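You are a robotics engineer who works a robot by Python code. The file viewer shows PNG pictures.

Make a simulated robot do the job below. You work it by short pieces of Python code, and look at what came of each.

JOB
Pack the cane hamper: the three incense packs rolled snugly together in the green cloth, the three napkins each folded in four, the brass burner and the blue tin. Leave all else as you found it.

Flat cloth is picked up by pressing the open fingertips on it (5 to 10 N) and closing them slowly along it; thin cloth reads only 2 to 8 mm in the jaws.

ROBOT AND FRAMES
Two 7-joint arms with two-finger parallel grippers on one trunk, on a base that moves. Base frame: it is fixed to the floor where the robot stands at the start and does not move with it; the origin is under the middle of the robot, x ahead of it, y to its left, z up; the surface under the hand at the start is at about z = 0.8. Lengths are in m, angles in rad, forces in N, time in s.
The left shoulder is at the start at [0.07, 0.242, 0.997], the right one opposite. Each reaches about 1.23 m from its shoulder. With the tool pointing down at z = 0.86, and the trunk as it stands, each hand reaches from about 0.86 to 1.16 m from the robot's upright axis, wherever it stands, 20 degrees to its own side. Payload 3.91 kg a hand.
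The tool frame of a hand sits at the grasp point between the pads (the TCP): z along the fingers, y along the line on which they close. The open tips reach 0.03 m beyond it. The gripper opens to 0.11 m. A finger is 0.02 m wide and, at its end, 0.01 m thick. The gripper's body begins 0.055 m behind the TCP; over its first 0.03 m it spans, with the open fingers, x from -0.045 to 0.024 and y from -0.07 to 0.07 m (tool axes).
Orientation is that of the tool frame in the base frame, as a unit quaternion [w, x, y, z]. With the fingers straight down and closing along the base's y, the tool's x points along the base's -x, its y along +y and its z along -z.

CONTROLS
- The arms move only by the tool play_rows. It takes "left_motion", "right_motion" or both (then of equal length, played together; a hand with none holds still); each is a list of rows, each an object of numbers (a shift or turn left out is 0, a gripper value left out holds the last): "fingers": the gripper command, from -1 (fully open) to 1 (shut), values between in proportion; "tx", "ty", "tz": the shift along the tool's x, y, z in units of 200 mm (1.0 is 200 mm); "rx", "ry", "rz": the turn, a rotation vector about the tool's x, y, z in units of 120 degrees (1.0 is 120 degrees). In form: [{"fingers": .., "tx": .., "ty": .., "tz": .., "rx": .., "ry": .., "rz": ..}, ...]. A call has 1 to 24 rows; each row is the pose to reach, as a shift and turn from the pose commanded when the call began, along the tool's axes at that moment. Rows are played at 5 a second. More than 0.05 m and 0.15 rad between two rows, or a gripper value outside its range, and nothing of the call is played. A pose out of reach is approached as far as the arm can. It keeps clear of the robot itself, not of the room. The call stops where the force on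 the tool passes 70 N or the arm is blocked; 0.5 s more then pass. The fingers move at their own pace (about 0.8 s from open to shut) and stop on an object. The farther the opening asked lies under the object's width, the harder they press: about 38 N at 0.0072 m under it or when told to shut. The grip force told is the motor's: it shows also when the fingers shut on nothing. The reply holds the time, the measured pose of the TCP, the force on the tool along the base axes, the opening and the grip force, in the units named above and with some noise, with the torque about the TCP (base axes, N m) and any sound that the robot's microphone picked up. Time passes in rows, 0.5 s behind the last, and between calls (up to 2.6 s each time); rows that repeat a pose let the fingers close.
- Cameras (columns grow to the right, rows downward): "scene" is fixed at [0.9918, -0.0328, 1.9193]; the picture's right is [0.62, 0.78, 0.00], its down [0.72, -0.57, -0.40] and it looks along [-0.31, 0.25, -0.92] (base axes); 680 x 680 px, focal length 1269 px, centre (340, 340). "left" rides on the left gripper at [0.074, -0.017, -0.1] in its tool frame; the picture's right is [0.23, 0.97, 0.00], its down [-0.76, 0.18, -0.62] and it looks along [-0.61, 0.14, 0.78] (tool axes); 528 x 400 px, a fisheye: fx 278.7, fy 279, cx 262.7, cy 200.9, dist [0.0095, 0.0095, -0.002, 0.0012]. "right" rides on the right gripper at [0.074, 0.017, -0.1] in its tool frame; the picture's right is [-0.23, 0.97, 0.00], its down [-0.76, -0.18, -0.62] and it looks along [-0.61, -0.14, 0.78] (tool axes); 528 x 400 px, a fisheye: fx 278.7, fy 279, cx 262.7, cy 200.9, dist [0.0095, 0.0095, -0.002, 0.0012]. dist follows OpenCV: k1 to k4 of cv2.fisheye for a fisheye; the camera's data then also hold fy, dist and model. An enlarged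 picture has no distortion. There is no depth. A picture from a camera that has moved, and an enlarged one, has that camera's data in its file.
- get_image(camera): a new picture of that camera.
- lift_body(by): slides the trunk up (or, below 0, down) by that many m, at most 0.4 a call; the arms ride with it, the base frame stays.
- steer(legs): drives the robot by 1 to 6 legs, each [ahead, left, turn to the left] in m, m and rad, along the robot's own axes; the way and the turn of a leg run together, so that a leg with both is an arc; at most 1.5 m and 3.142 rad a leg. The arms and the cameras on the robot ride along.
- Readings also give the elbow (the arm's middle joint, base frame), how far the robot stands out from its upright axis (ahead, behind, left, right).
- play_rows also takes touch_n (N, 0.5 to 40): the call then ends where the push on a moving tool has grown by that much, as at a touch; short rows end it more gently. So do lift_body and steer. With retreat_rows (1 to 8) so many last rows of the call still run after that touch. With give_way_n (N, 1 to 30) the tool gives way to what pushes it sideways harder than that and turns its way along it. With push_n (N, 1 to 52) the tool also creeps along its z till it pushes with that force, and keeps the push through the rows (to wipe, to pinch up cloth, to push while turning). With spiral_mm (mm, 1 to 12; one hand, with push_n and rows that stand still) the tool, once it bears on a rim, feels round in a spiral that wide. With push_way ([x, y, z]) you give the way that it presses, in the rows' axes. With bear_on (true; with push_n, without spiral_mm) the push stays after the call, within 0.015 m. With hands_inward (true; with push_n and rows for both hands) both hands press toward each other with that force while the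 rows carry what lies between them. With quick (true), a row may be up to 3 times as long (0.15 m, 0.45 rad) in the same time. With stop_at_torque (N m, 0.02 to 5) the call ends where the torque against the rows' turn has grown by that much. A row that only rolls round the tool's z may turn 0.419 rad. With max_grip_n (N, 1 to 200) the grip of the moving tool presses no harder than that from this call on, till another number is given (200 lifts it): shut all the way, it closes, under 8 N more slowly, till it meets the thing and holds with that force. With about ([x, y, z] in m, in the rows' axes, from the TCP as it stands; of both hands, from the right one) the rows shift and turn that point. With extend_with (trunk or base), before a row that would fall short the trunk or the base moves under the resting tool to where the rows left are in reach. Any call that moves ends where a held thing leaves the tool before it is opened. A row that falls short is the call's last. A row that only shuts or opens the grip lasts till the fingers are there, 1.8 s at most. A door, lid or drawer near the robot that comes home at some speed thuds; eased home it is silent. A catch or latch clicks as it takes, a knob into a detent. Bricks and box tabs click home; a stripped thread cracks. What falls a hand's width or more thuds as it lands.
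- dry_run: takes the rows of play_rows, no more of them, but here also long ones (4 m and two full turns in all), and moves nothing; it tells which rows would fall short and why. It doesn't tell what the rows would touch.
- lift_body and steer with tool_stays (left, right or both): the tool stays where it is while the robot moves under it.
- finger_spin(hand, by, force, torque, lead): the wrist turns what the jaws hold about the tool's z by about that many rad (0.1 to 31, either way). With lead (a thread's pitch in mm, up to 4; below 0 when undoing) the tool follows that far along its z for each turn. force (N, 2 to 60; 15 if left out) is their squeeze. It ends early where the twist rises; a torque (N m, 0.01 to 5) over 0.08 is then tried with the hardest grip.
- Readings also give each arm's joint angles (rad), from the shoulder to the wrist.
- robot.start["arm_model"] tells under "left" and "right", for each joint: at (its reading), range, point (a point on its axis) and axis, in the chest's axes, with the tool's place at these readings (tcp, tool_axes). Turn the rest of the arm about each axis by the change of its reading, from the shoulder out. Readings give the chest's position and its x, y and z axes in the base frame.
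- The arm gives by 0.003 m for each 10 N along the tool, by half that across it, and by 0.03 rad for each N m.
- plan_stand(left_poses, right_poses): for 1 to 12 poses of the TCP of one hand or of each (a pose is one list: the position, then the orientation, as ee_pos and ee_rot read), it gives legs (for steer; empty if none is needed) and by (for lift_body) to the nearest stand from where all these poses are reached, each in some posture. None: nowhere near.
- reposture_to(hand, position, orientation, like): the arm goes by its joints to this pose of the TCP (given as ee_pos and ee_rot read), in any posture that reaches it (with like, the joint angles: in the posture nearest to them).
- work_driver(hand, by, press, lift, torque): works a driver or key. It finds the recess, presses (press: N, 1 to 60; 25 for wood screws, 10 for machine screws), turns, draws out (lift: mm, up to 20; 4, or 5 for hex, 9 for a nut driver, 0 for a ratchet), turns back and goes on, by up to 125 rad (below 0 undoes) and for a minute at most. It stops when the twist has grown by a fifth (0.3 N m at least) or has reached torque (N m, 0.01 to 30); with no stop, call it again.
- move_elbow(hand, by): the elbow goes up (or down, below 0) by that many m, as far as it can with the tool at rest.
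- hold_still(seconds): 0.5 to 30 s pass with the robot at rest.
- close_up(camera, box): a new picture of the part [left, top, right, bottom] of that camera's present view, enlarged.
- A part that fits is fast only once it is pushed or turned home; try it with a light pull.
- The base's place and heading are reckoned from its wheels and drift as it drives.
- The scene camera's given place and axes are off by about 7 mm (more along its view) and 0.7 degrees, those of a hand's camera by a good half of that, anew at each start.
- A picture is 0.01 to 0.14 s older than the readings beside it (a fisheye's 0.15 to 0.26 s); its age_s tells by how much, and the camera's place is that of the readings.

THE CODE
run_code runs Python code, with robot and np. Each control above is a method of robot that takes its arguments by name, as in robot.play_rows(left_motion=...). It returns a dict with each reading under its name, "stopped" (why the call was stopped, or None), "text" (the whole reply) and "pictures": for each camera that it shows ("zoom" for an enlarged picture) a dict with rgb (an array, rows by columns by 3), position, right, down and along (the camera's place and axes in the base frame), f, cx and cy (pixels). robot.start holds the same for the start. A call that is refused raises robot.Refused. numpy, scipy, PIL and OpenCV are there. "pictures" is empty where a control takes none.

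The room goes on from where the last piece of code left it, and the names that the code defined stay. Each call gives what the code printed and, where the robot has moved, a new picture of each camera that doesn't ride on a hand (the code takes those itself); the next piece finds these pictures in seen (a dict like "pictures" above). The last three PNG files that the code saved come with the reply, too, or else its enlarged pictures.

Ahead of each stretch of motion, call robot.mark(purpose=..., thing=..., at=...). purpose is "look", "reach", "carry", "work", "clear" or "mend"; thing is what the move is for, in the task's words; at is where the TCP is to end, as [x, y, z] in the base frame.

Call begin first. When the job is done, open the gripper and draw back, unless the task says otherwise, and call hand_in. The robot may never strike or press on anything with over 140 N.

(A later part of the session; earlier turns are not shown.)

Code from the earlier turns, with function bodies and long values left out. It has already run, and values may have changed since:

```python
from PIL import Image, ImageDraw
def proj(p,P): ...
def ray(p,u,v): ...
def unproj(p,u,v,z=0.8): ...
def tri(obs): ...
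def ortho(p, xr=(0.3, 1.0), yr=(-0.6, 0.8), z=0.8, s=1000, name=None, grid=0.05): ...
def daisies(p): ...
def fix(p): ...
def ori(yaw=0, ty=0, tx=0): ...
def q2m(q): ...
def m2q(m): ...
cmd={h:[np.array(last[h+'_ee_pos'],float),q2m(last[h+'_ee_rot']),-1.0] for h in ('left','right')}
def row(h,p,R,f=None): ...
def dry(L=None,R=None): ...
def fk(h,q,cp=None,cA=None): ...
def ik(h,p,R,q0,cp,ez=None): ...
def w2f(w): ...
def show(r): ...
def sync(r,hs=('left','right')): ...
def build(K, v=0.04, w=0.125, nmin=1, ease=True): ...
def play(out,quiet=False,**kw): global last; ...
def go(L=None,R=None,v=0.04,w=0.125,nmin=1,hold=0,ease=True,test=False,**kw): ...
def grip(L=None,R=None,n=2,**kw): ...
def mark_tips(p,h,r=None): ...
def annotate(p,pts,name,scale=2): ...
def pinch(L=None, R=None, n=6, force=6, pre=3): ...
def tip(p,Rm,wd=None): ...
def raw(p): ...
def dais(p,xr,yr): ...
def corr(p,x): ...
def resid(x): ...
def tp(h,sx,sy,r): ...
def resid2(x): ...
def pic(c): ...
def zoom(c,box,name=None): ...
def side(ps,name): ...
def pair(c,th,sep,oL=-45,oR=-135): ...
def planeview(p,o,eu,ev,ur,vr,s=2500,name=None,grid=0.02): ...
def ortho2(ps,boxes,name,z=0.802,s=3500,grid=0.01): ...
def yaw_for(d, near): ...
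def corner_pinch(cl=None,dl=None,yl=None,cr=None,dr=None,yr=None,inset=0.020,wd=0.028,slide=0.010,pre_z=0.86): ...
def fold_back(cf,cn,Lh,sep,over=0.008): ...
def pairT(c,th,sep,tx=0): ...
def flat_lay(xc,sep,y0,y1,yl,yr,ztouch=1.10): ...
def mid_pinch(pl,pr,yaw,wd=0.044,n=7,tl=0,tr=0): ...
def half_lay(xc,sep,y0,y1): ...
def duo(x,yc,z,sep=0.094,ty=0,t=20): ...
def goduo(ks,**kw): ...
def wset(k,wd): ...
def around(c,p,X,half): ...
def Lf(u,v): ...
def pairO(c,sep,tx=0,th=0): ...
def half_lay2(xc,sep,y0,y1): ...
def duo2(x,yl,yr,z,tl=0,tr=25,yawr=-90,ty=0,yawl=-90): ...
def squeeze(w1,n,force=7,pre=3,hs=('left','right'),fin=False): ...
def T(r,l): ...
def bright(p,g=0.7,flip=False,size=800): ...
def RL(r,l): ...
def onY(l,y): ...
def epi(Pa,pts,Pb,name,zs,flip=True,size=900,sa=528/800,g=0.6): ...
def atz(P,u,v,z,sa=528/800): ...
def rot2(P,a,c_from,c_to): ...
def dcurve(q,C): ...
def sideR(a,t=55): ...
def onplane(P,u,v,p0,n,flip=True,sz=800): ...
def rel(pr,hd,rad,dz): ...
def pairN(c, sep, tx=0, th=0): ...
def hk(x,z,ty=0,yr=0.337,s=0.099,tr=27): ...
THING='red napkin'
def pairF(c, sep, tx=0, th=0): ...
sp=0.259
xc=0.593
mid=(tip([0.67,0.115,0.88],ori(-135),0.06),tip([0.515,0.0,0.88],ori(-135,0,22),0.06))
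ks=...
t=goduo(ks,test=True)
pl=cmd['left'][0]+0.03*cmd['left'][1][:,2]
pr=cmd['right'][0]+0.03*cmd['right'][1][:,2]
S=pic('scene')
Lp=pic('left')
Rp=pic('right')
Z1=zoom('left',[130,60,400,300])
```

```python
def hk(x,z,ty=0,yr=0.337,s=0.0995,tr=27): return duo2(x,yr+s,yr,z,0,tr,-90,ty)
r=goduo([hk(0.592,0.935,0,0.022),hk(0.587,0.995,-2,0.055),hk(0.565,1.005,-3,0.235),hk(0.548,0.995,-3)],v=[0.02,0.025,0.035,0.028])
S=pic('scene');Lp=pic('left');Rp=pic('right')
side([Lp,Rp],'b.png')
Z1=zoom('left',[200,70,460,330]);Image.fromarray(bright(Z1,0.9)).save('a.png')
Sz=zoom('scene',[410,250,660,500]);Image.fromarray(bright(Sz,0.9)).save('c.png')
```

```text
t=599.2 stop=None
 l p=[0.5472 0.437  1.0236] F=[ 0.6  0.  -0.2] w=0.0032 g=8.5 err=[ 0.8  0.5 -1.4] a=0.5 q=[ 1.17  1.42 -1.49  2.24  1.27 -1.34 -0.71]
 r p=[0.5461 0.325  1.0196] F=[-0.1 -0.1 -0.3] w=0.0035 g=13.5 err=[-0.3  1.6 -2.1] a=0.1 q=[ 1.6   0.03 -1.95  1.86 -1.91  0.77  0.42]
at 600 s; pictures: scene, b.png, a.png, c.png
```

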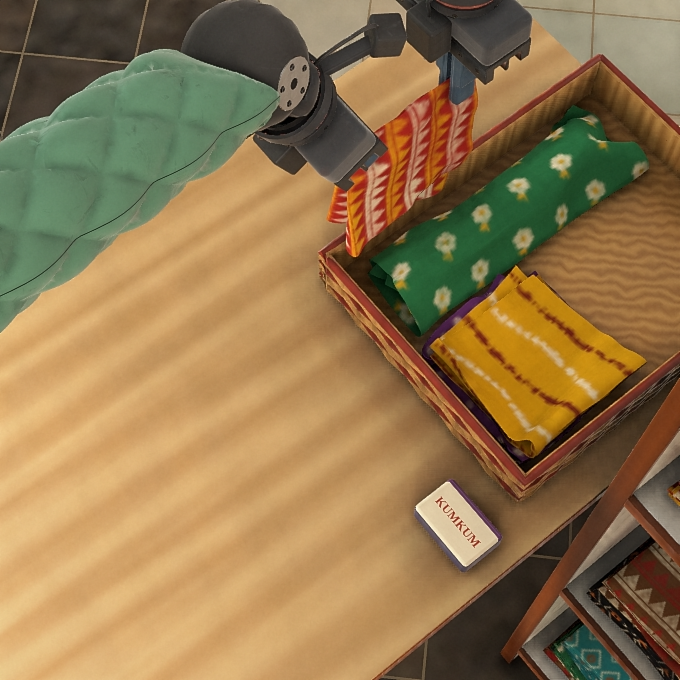

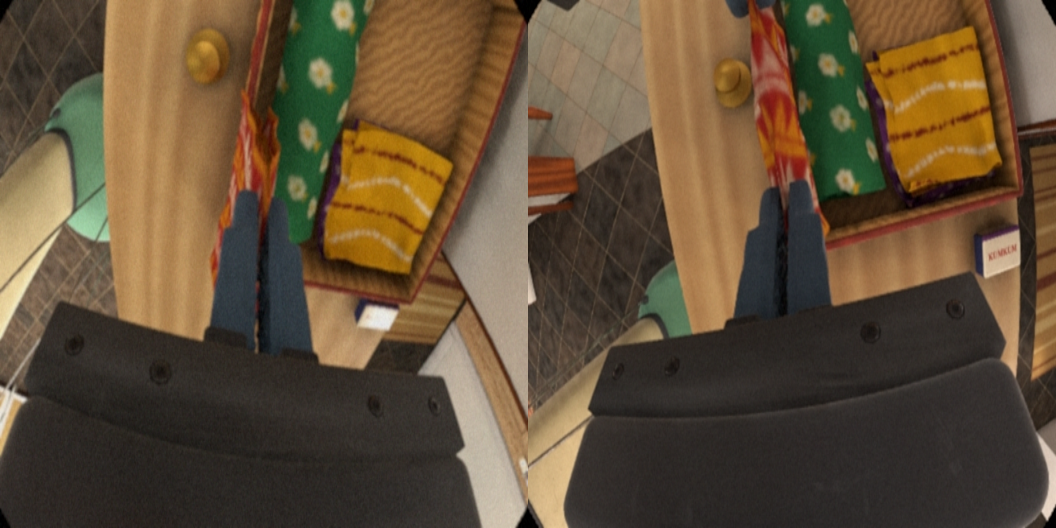

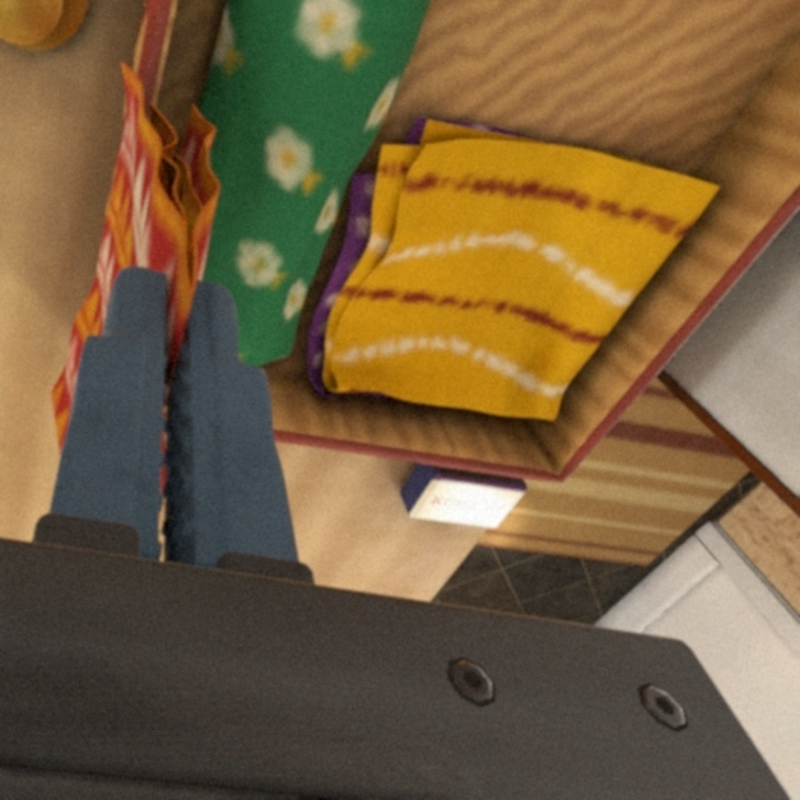

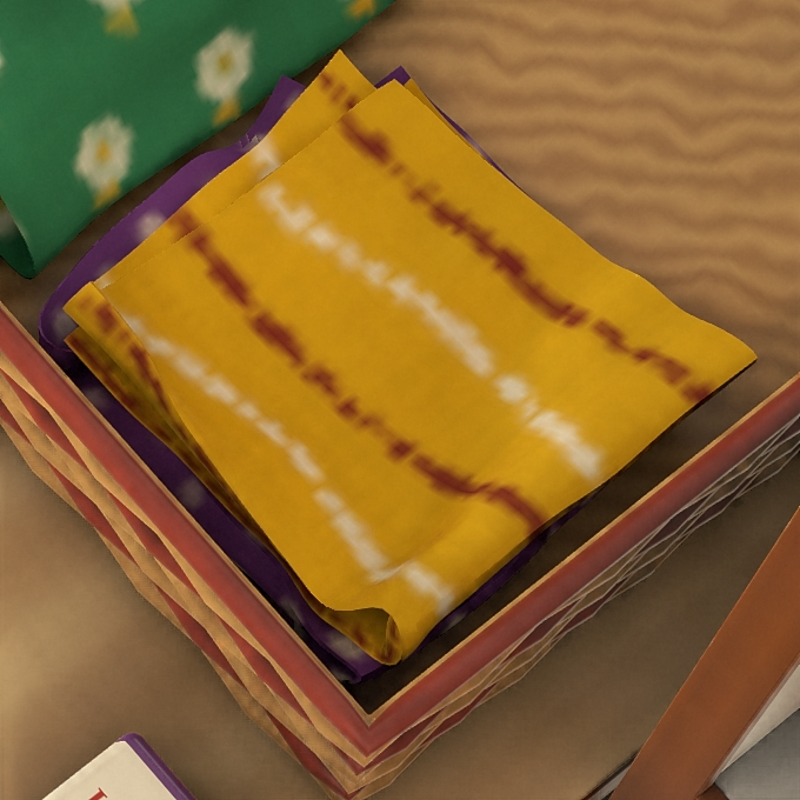

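```python
a=528/800;s=680/800
def LS(l,sc): 
    X,e=tri([(Z1,l[0]*a,l[1]*a),(Sz,sc[0]*s,sc[1]*s)]);return np.round(X,4),np.round(e,4)
print('far +y corner',LS((718,187),(757,357)))
print('far -y corner',LS((555,420),(400,655)))
print('near corner a',LS((381,144),(339,50)))
print('near corner b',LS((424,142),(393,80)))
print('red end',LS((690,226),(712,396)))
print('red2 end',LS((603,338),(537,525)))
print('red2 mid',LS((490,307),(400,447)))
print('near -y',LS((335,390),(70,310)))
```

```text
far +y corner (array([0.802 , 0.4634, 0.8355]), array([0.0005, 0.0005]))
far -y corner (array([0.8073, 0.3249, 0.8375]), array([0.0011, 0.0011]))
near corner a (array([0.6504, 0.4422, 0.8187]), array([0.0002, 0.0002]))
near corner b (array([0.6683, 0.4477, 0.8202]), array([0.0002, 0.0002]))
red end (array([0.8027, 0.4448, 0.8357]), array([0.0007, 0.0007]))
red2 end (array([0.8014, 0.3803, 0.8356]), array([0.0001, 0.0001]))
red2 mid (array([0.7533, 0.3739, 0.8086]), array([0.0022, 0.0022]))
near -y (array([0.6726, 0.3192, 0.8383]), array([0.0014, 0.0014]))
at 600 s; pictures: none, as the robot has not moved
```

```python
Y=0.349
ksB=[hk(0.566,0.968,-3,Y),hk(0.625,0.954,-2,Y),hk(0.683,0.931,0,Y),hk(0.733,0.889,2,Y),hk(0.763,0.858,3,Y),hk(0.773,0.847,3,Y)]
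r=goduo(ksB,v=[0.018,0.02,0.02,0.02,0.016,0.01])
S=pic('scene');Lp=pic('left');Rp=pic('right')
side([Lp,Rp],'b.png')
```

```text
t=603.9 stop=None
 l p=[0.7747 0.4493 0.8744] F=[0.2 0.2 0.1] w=0.0032 g=8.9 err=[ 0.1  0.8 -2.6] a=0.2 q=[ 1.12  1.   -1.5   1.56  1.34 -1.3  -0.98]
 r p=[0.7751 0.3359 0.8718] F=[-0.5  0.2 -0.1] w=0.0035 g=13.3 err=[ 0.5  0.5 -1.9] a=0.4 q=[ 1.32 -0.04 -1.87  1.14 -1.44  0.79 -0.48]
at 604 s; pictures: scene, b.png
```

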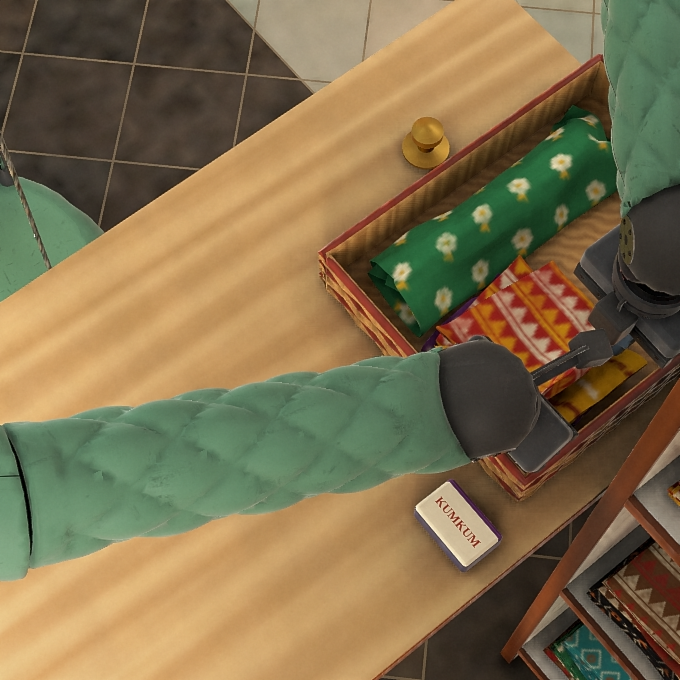

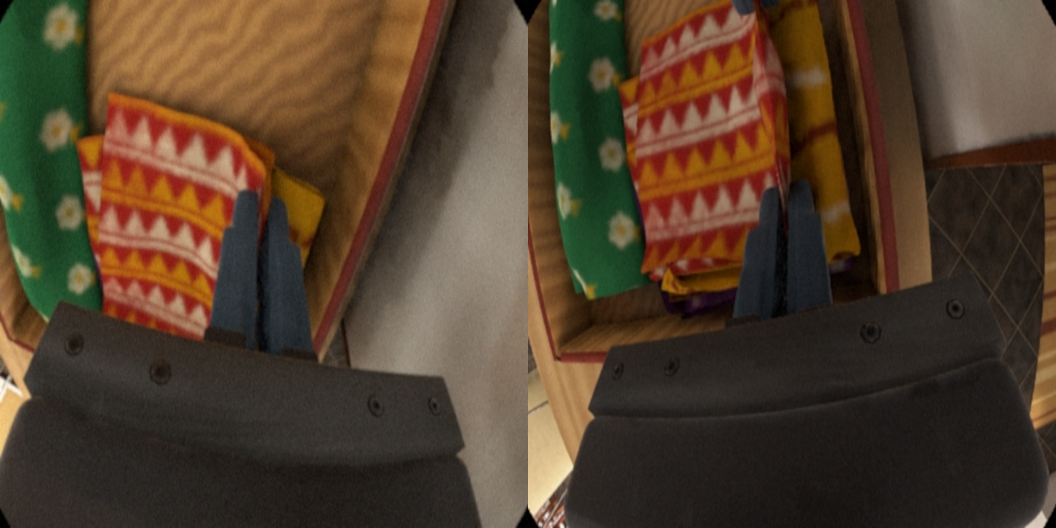

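```python
robot.mark(purpose='clear',thing=THING,at=[0.785,0.448,0.95])
grip(0.018,0.018,n=2,quiet=True)
r=goduo([hk(0.786,0.856,1,Y),hk(0.798,0.872,-2,Y),hk(0.785,0.92,-4,Y)],v=[0.008,0.012,0.02],quiet=True)
Z=zoom('left',[70,40,340,310],'a.png')
Lk=pic('left');Rk=pic('right')
THING='brass burner'
robot.mark(purpose='reach',thing=THING,at=[0.489,0.467,0.84])
KL=[([0.68,0.46,1.0],ori(-60),0.04),([0.50,0.467,0.95],ori(0),0.065)]
KR=[([0.70,0.18,1.02],ori(-70,0,20),0.04),([0.58,-0.12,1.05],ori(-30,0,0),0.065)]
t=go(KL,KR,test=True)
if 'every row' in t['text']:
    r=go(KL,KR,v=0.045)
    S=pic('scene');Lp=pic('left')
    u,v=proj(Lp,[0.489,0.467,0.82]);Lz=zoom('left',[u-50,v-50,u+50,v+50]);Image.fromarray(bright(Lz,0.9)).save('b.png')
    Sz=zoom('scene',[370,90,480,200]);Image.fromarray(bright(Sz,0.9)).save('c.png')
```

```text
15 rows: every row is in reach
t=611.4 stop=None
 l p=[0.5    0.4662 0.9497] F=[0.3 0.1 0.2] w=0.0633 g=0.1 err=[ 0.  -0.8 -0.3] a=0.3 q=[ 0.99  1.47 -1.48  2.22  1.21 -1.22  0.82]
 r p=[ 0.5785 -0.1204  1.0479] F=[ 0.3  0.3 -0.1] w=0.0635 g=0.0 err=[-1.5 -0.4 -2.1] a=0.3 q=[ 1.85  0.68 -2.19  2.22 -1.68  1.09 -1.12]
at 611 s; pictures: scene, a.png, b.png, c.png
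```

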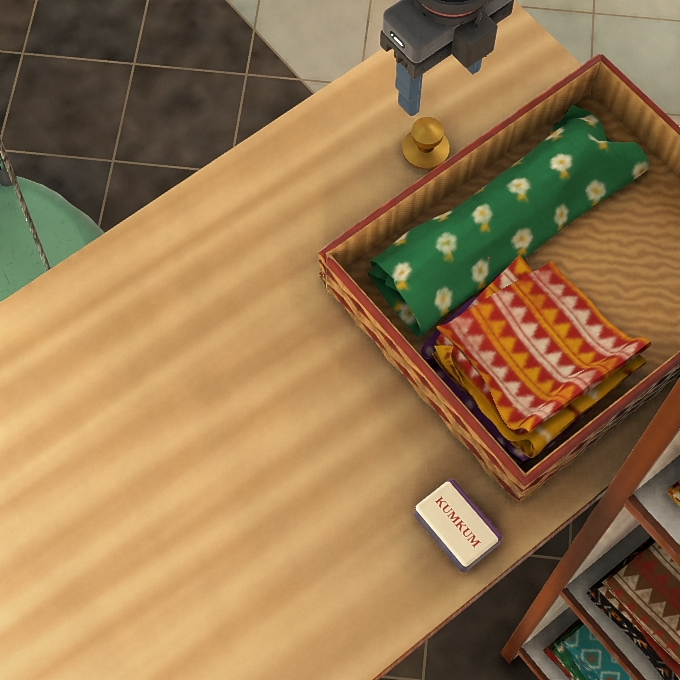

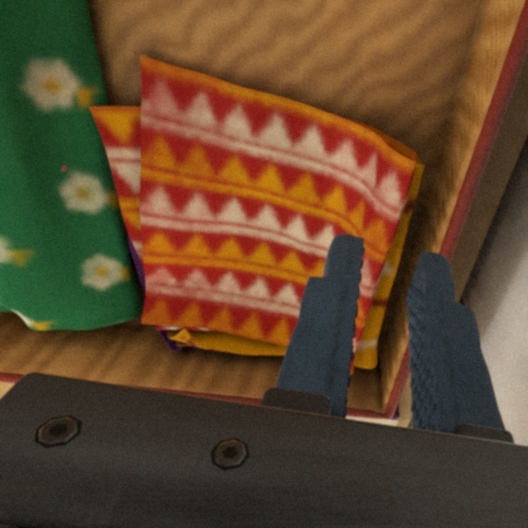

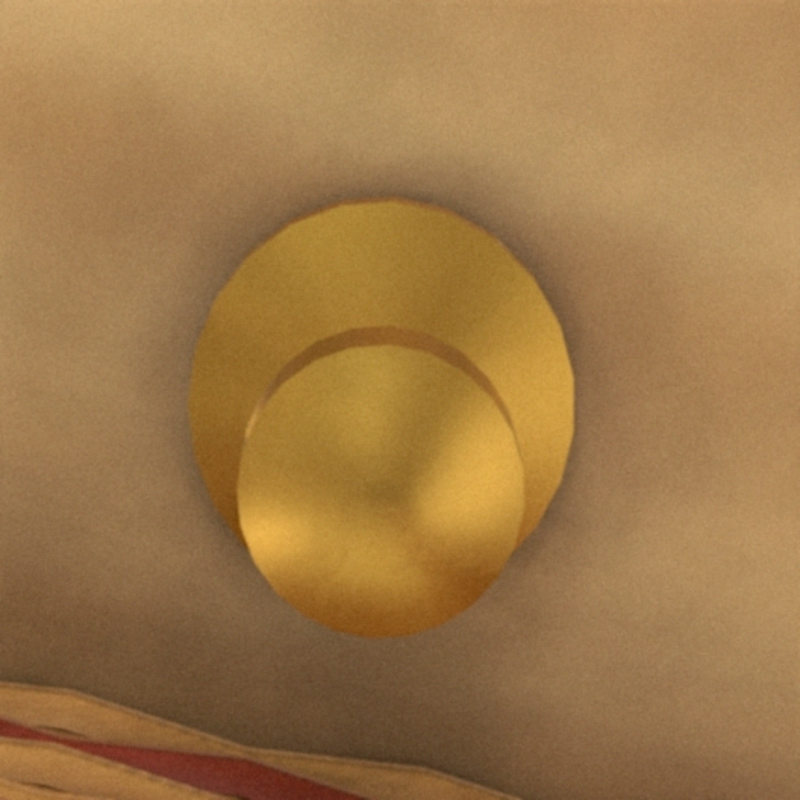

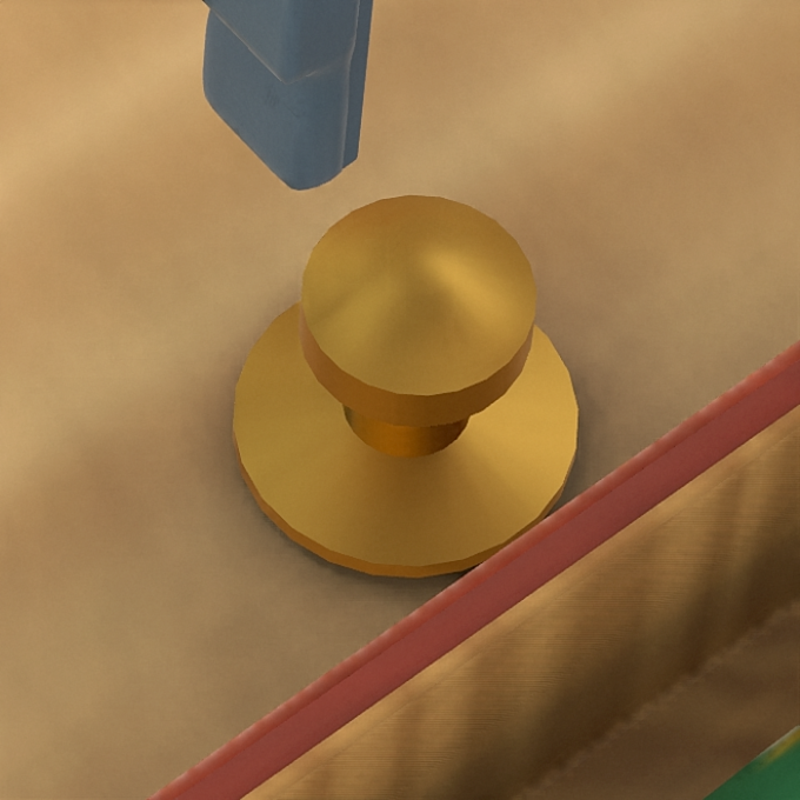

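```python
def LS2(l,sc): return tri([(Lz,l[0]*a,l[1]*a),(Sz,sc[0]*s,sc[1]*s)])
top=LS2((381,491),(418,295));base=LS2((382,400),(406,415));print(top,base)
print('head dia',np.linalg.norm(unproj(Lz,238*a,491*a,top[0][2])-unproj(Lz,524*a,491*a,top[0][2])),'foot dia',np.linalg.norm(unproj(Lz,189*a,400*a,base[0][2])-unproj(Lz,575*a,400*a,base[0][2])))
ortho(S,(0.53,0.87),(0.18,0.68),0.81,2000,'a.png',0.05)
```

```text
(array([0.4899, 0.4644, 0.8367]), [0.0004412733547229021, 0.0004412733547227179]) (array([0.4892, 0.4645, 0.8052]), [0.0002763655674735895, 0.00027636556747379104])
head dia 0.03126604523600421 foot dia 0.047205012095991726
at 611 s; pictures: a.png
```

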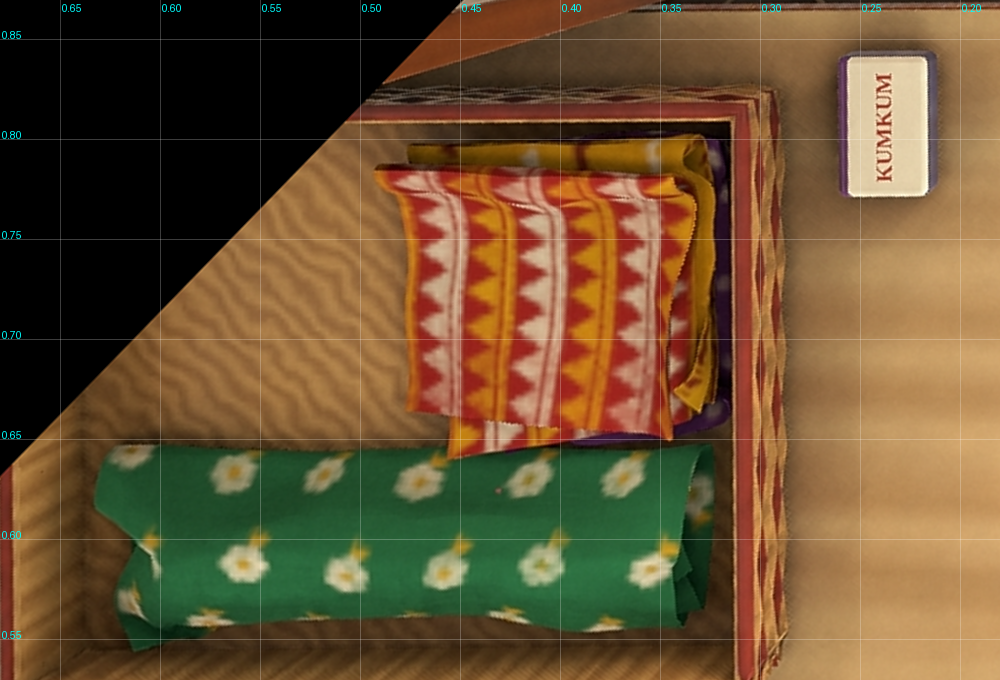

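```python
r=go(L=[([0.4897,0.4648,0.885],ori(0),0.054),([0.4897,0.4648,0.847],None)],v=[0.03,0.015],quiet=True)
r=grip(L=0.0,n=3,max_grip_n=15)
Lz=zoom('left',[170,100,360,290]);Image.fromarray(bright(Lz,0.9,size=600)).save('b.png')
```

```text
t=615.1 stop=None
 l p=[0.4897 0.4647 0.8464] F=[-0.1  0.1 -0.2] w=0.0315 g=13.9 err=[ 0.  -0.1 -0.6] a=0.5 q=[ 0.91  1.39 -1.59  2.12  1.07 -1.09  0.86]
 r p=[ 0.5784 -0.12    1.0479] F=[-0.2  0.1  0. ] w=0.0635 g=0.1 err=[-1.6  0.  -2.1] a=0.3 q=[ 1.85  0.68 -2.19  2.22 -1.68  1.09 -1.12]
at 615 s; pictures: scene, b.png
```

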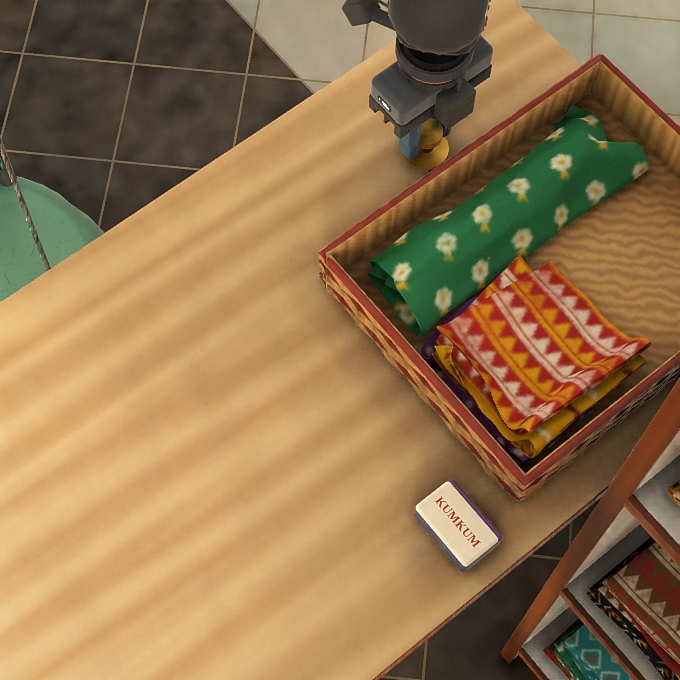

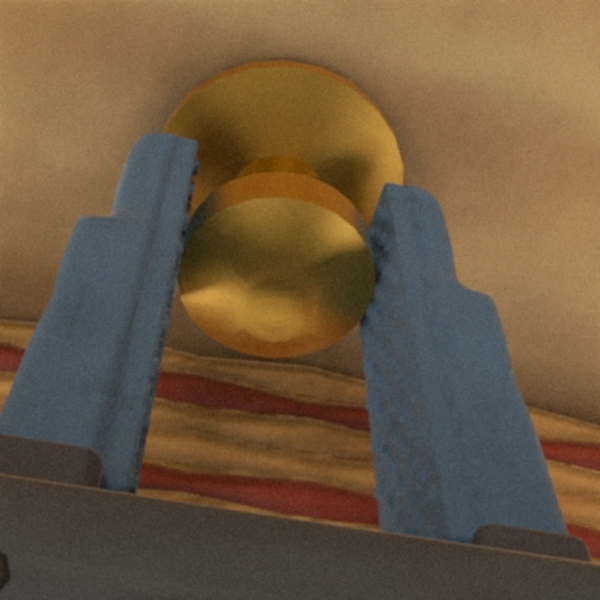

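```python
robot.mark(purpose='carry',thing=THING,at=[0.689,0.555,0.853])
K=[([0.492,0.467,0.925],ori(0)),([0.59,0.51,0.945],ori(0)),([0.685,0.553,0.925],ori(0)),([0.689,0.555,0.863],ori(0))]
t=go(L=K,test=True)
if 'every row' in t['text']:
    r=go(L=K,v=[0.025,0.035,0.03,0.02])
    r=go(L=[([0.689,0.555,0.846],ori(0))],v=0.0025,ease=False,touch_n=2.0)
    print(r['stopped'])
    Lp=pic('left');Image.fromarray(Lp['rgb']).resize((1056,800)).save('b.png')
```

```text
11 rows: every row is in reach
t=618.4 stop=None
 l p=[0.6886 0.5552 0.8623] F=[ 0.1  0.5 -1.7] w=0.0315 g=14.2 err=[-0.4  0.2 -0.7] a=0.5 q=[ 1.02  1.22 -1.48  1.67  1.32 -1.17  0.5 ]
 r p=[ 0.5784 -0.12    1.0479] F=[-0.3  0.   0. ] w=0.0635 g=0.1 err=[-1.6  0.  -2.1] a=0.3 q=[ 1.85  0.68 -2.19  2.22 -1.68  1.09 -1.11]
t=620.1 stop=stopped in row 6 (left hand): the force on the tool changed by as much as was asked; the commanded pose now lies on the row's line, as far along as the tool got
 l p=[0.6893 0.5553 0.8524] F=[ 0.2  0.4 -2.1] w=0.0315 g=14.4 err=[0.3 0.3 6.4] a=0.5 q=[ 1.01  1.21 -1.48  1.66  1.32 -1.16  0.5 ]
 r p=[ 0.5787 -0.1198  1.0478] F=[-0.3  0.1  0. ] w=0.0635 g=0.1 err=[-1.3  0.2 -2.2] a=0.3 q=[ 1.85  0.68 -2.19  2.22 -1.68  1.09 -1.11]
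stopped in row 6 (left hand): the force on the tool changed by as much as was asked; the commanded pose now lies on the row's line, as far along as the tool got
at 620 s; pictures: scene, b.png
```

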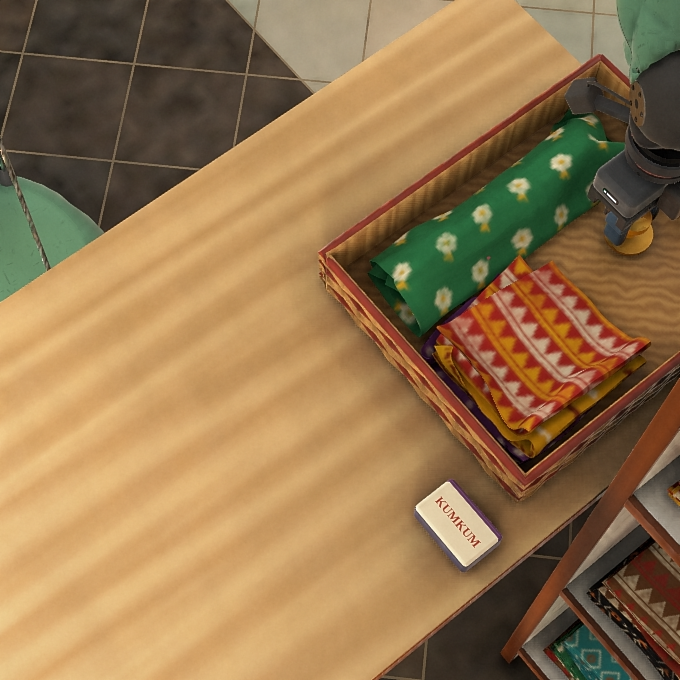

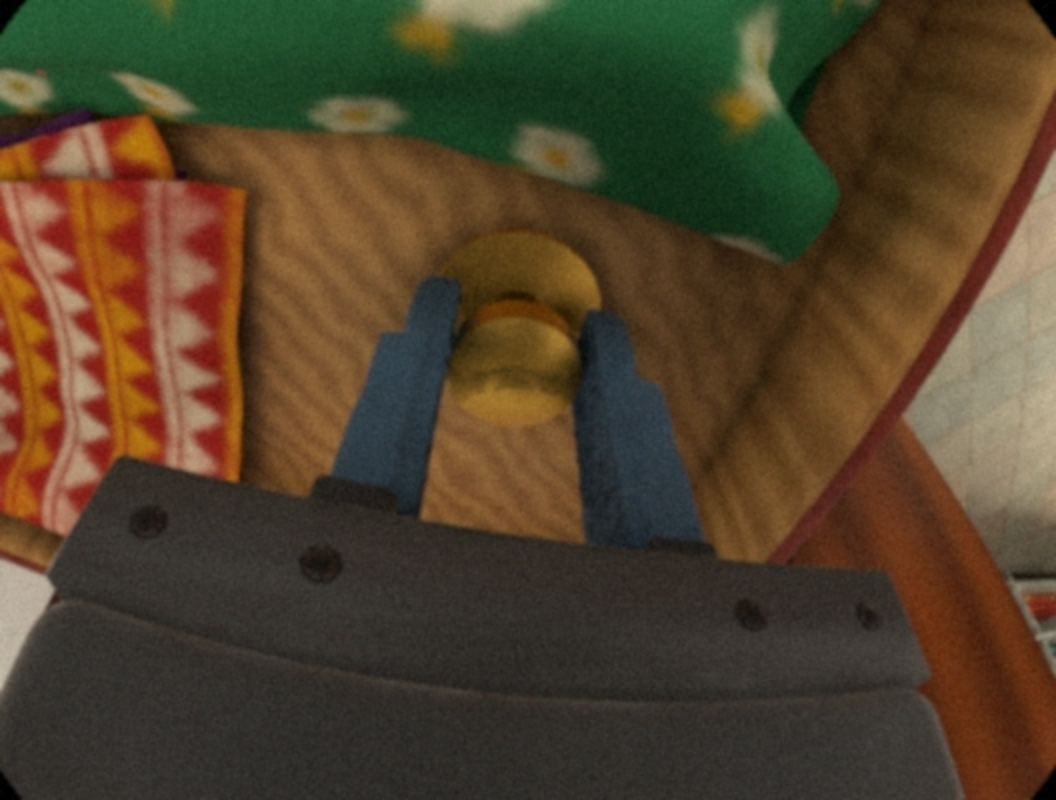

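```python
robot.mark(purpose='clear',thing=THING,at=[0.69,0.55,0.93])
grip(L=0.056,n=2,quiet=True,max_grip_n=15)
THING='blue tin'
K=[([0.69,0.555,0.925],ori(0),0.058),([0.75,0.40,0.975],ori(0),0.06),([0.808,0.24,0.955],ori(0),0.06)]
robot.mark(purpose='reach',thing=THING,at=[0.81,0.236,0.84])
t=go(L=K,test=True)
if 'every row' in t['text']:
    r=go(L=K,v=[0.025,0.04,0.035])
    S=pic('scene');Lp=pic('left')
    u,v=proj(Lp,[0.81,0.236,0.82]);Lz=zoom('left',[u-75,v-75,u+75,v+75]);Image.fromarray(bright(Lz,0.9)).save('b.png')
    Sz=zoom('scene',[400,460,530,590]);Image.fromarray(bright(Sz,0.9)).save('c.png')
```

```text
12 rows: every row is in reach
t=625.0 stop=None
 l p=[0.8074 0.2398 0.955 ] F=[-0.1  0.2  0.2] w=0.0585 g=0.1 err=[-0.6 -0.2  0. ] a=0.3 q=[ 1.18  0.78 -1.44  1.66  1.27 -1.44  0.88]
 r p=[ 0.5786 -0.1206  1.0478] F=[-0.6  0.4 -0.3] w=0.0635 g=0.1 err=[-1.4 -0.6 -2.2] a=0.3 q=[ 1.85  0.68 -2.19  2.23 -1.68  1.09 -1.11]
at 625 s; pictures: scene, b.png, c.png
```

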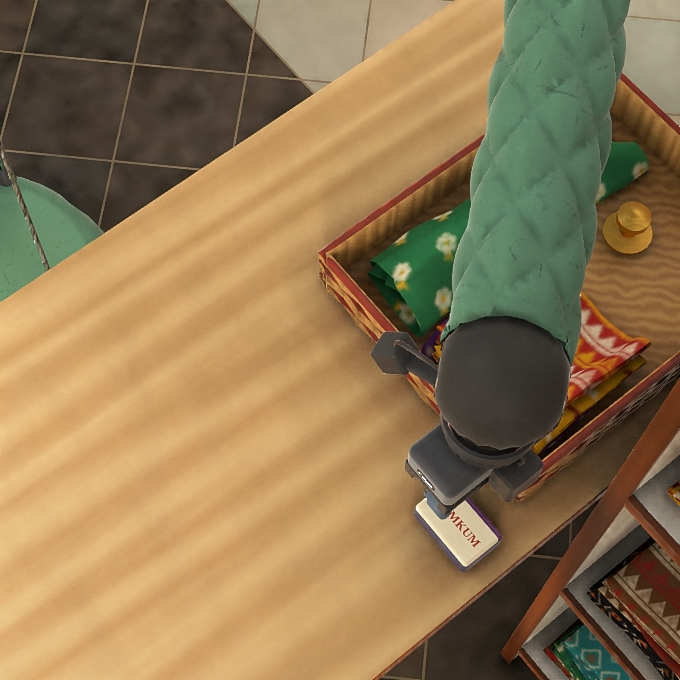

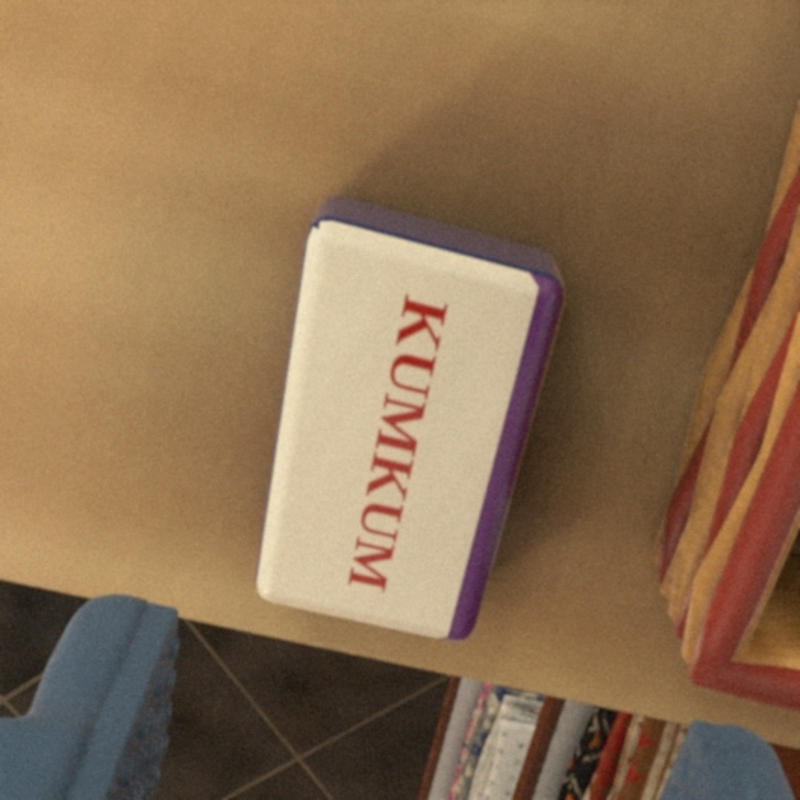

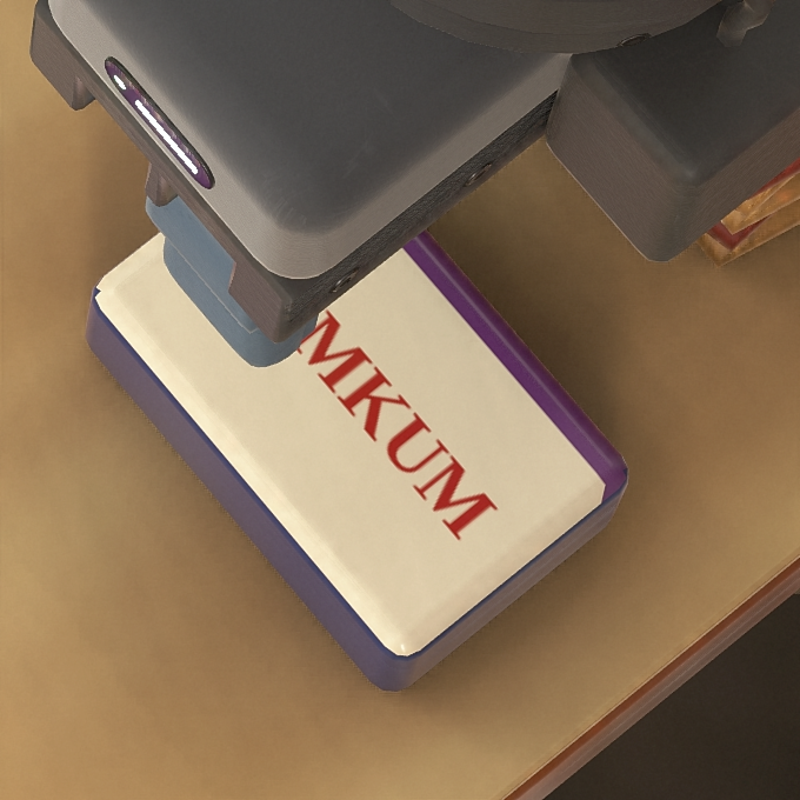

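```python
P=[LS2((316,227),(97,291)),LS2((262,598),(404,657)),LS2((468,638),(626,472))]
for p in P: print(np.round(p[0],4),np.round(p[1],4))
z=np.mean([p[0][2] for p in P])
Q=[unproj(Lz,u*a,v*a,z-0.002) for u,v in [(311,222),(255,600),(472,642),(567,280)]];print(np.round(Q,4),np.mean(Q,0))
print('wall',[np.round(unproj(Lz,u*a,v*a,zz),4) for u,v,zz in [(660,560,0.805),(700,400,0.805),(693,680,0.855),(740,480,0.855)]])
```

```text
[0.7765 0.2133 0.8262] [0.0003 0.0003]
[0.8433 0.2141 0.8237] [0.0003 0.0003]
[0.8424 0.2559 0.8228] [0.0005 0.0005]
[[0.7766 0.2119 0.8222]
 [0.8446 0.2125 0.8222]
 [0.8431 0.2565 0.8222]
 [0.7749 0.2552 0.8222]] [0.8098 0.234  0.8222]
wall [array([0.824 , 0.2921, 0.805 ]), array([0.7919, 0.2884, 0.805 ]), array([0.825 , 0.2916, 0.855 ]), array([0.7899, 0.286 , 0.855 ])]
at 625 s; pictures: none, as the robot has not moved
```

```python
r=go(L=[([0.8102,0.2335,0.895],ori(1),0.058),([0.8102,0.2335,0.837],None)],v=[0.03,0.015],touch_n=8)
if not r['stopped']:
    r=grip(L=0.0,n=3,max_grip_n=15)
Lz=zoom('left',[150,70,380,300]);Image.fromarray(bright(Lz,0.9,size=600)).save('b.png')
```

```text
t=630.1 stop=None
 l p=[0.8102 0.233  0.8368] F=[0.2 0.4 0. ] w=0.0585 g=0.0 err=[ 0.  -0.5 -0.2] a=0.5 q=[ 1.07  0.71 -1.47  1.52  1.19 -1.31  0.86]
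 r p=[ 0.5785 -0.1206  1.0478] F=[-0.5  0.4 -0.2] w=0.0635 g=0.1 err=[-1.5 -0.6 -2.2] a=0.3 q=[ 1.85  0.68 -2.19  2.23 -1.68  1.09 -1.11]
t=631.7 stop=None
 l p=[0.8101 0.2336 0.8376] F=[0.5 0.9 1.8] w=0.0445 g=13.5 err=[-0.1  0.1  0.6] a=0.4 q=[ 1.08  0.71 -1.49  1.52  1.2  -1.31  0.86]
 r p=[ 0.5785 -0.1206  1.0478] F=[-0.5  0.5  0. ] w=0.0635 g=0.0 err=[-1.5 -0.6 -2.2] a=0.3 q=[ 1.85  0.68 -2.19  2.23 -1.68  1.09 -1.11]
at 632 s; pictures: scene, b.png
```

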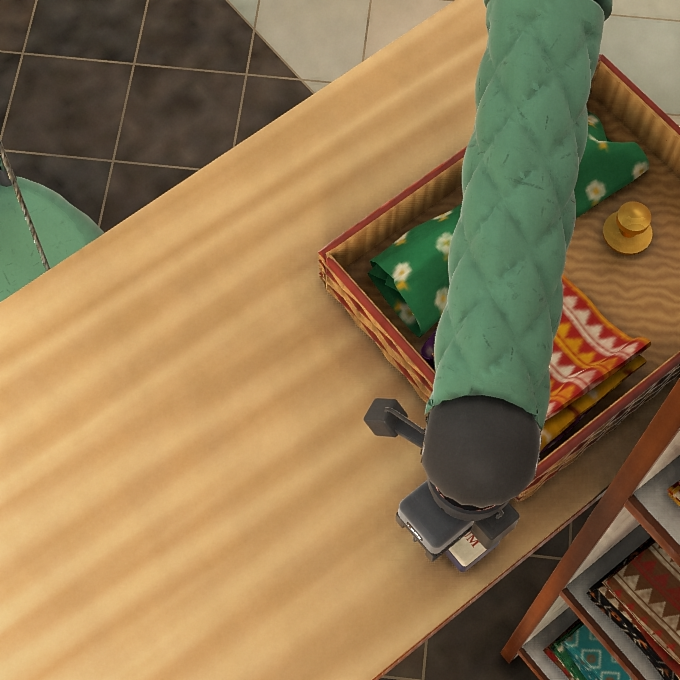

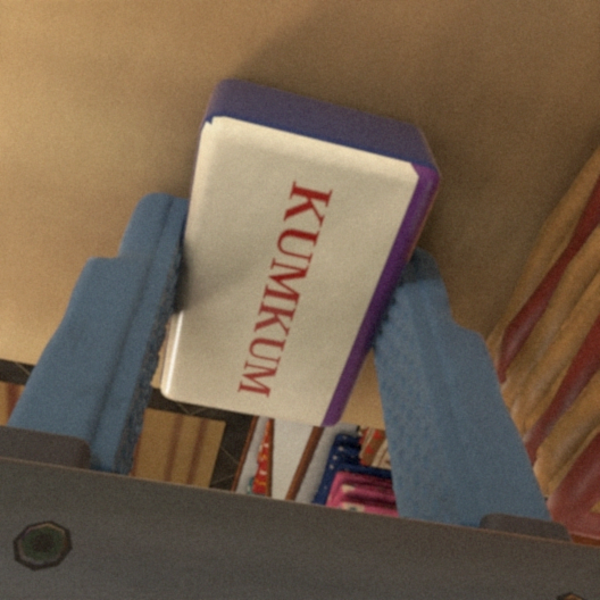

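```python
robot.mark(purpose='carry',thing=THING,at=[0.768,0.555,0.844])
K=[([0.808,0.232,0.92],ori(1)),([0.775,0.33,0.96],ori(0)),([0.768,0.54,0.945],ori(0)),([0.768,0.555,0.905],ori(0)),([0.768,0.555,0.853],ori(0))]
t=go(L=K,test=True)
if 'every row' in t['text']:
    r=go(L=K,v=[0.025,0.035,0.04,0.025,0.018])
    r=go(L=[([0.768,0.555,0.838],ori(0))],v=0.0025,ease=False,touch_n=2.0)
    Lp=pic('left');Image.fromarray(Lp['rgb']).resize((1056,800)).save('b.png')
```

```text
14 rows: every row is in reach
t=635.8 stop=None
 l p=[0.7679 0.5552 0.8528] F=[ 0.   0.4 -0.9] w=0.0445 g=13.6 err=[-0.1  0.2 -0.2] a=0.2 q=[ 1.03  1.09 -1.44  1.47  1.35 -1.2   0.41]
 r p=[ 0.5786 -0.12    1.0479] F=[-0.4  0.5 -0.2] w=0.0635 g=0.2 err=[-1.4  0.  -2.1] a=0.3 q=[ 1.85  0.68 -2.19  2.22 -1.68  1.09 -1.11]
t=637.5 stop=stopped in row 6 (left hand): the force on the tool changed by as much as was asked; the commanded pose now lies on the row's line, as far along as the tool got
 l p=[0.7687 0.5556 0.8437] F=[0.4 0.3 0.5] w=0.0445 g=13.7 err=[0.7 0.6 5.7] a=0.3 q=[ 1.02  1.08 -1.44  1.46  1.34 -1.19  0.4 ]
 r p=[ 0.5786 -0.12    1.0478] F=[-0.5  0.4 -0.2] w=0.0635 g=0.1 err=[-1.4  0.  -2.2] a=0.3 q=[ 1.85  0.68 -2.19  2.22 -1.68  1.09 -1.11]
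at 637 s; pictures: scene, b.png
```

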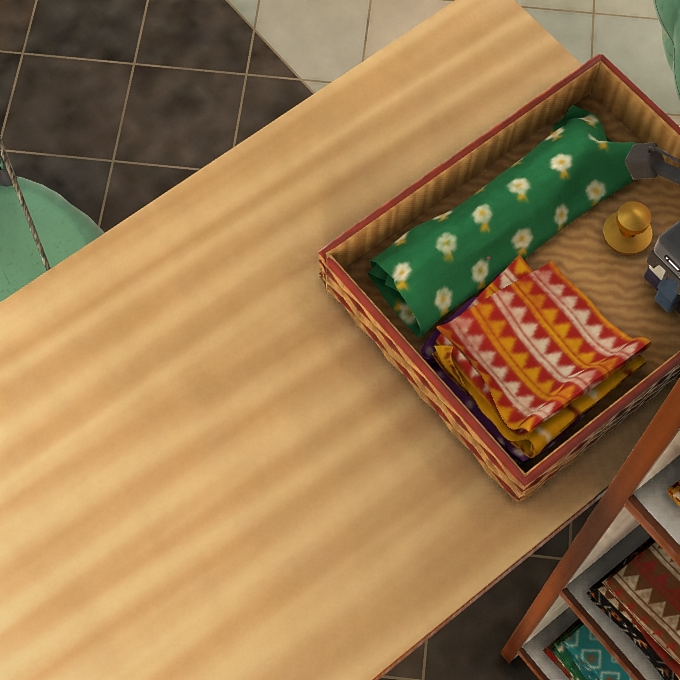

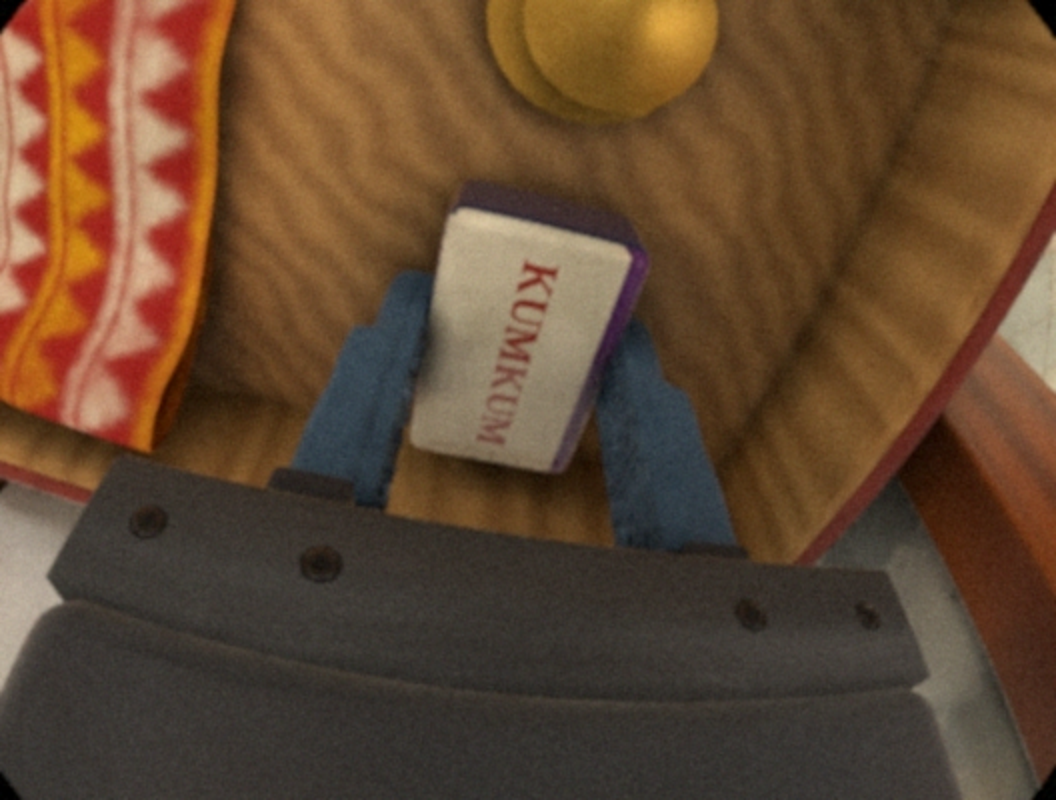

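```python
robot.mark(purpose='clear',thing=THING,at=[0.62,0.50,1.10])
grip(L=0.064,n=2,quiet=True,max_grip_n=15)
K=[([0.767,0.555,0.92],ori(0),0.066),([0.62,0.50,1.10],ori(0),0.11)]
t=go(L=K,test=True)
if 'every row' in t['text']:
    r=go(L=K,v=[0.025,0.04])
    S=pic('scene');Lp=pic('left');Image.fromarray(Lp['rgb']).resize((1056,800)).save('b.png')
    Sz=zoom('scene',[310,50,680,500]);Image.fromarray(Sz['rgb']).resize((1000,1000)).save('c.png')
```

```text
9 rows: every row is in reach
t=641.7 stop=None
 l p=[0.6191 0.4989 1.1009] F=[0.1 0.2 0.2] w=0.11 g=0.1 err=[-0.9 -1.1  0.9] a=0.5 q=[ 1.17  1.4  -1.29  2.06  1.44 -1.49  0.66]
 r p=[ 0.5786 -0.1201  1.0478] F=[-0.3  0.4  0.4] w=0.0635 g=0.1 err=[-1.4 -0.1 -2.2] a=0.3 q=[ 1.85  0.68 -2.19  2.22 -1.68  1.09 -1.12]
at 642 s; pictures: scene, b.png, c.png
```

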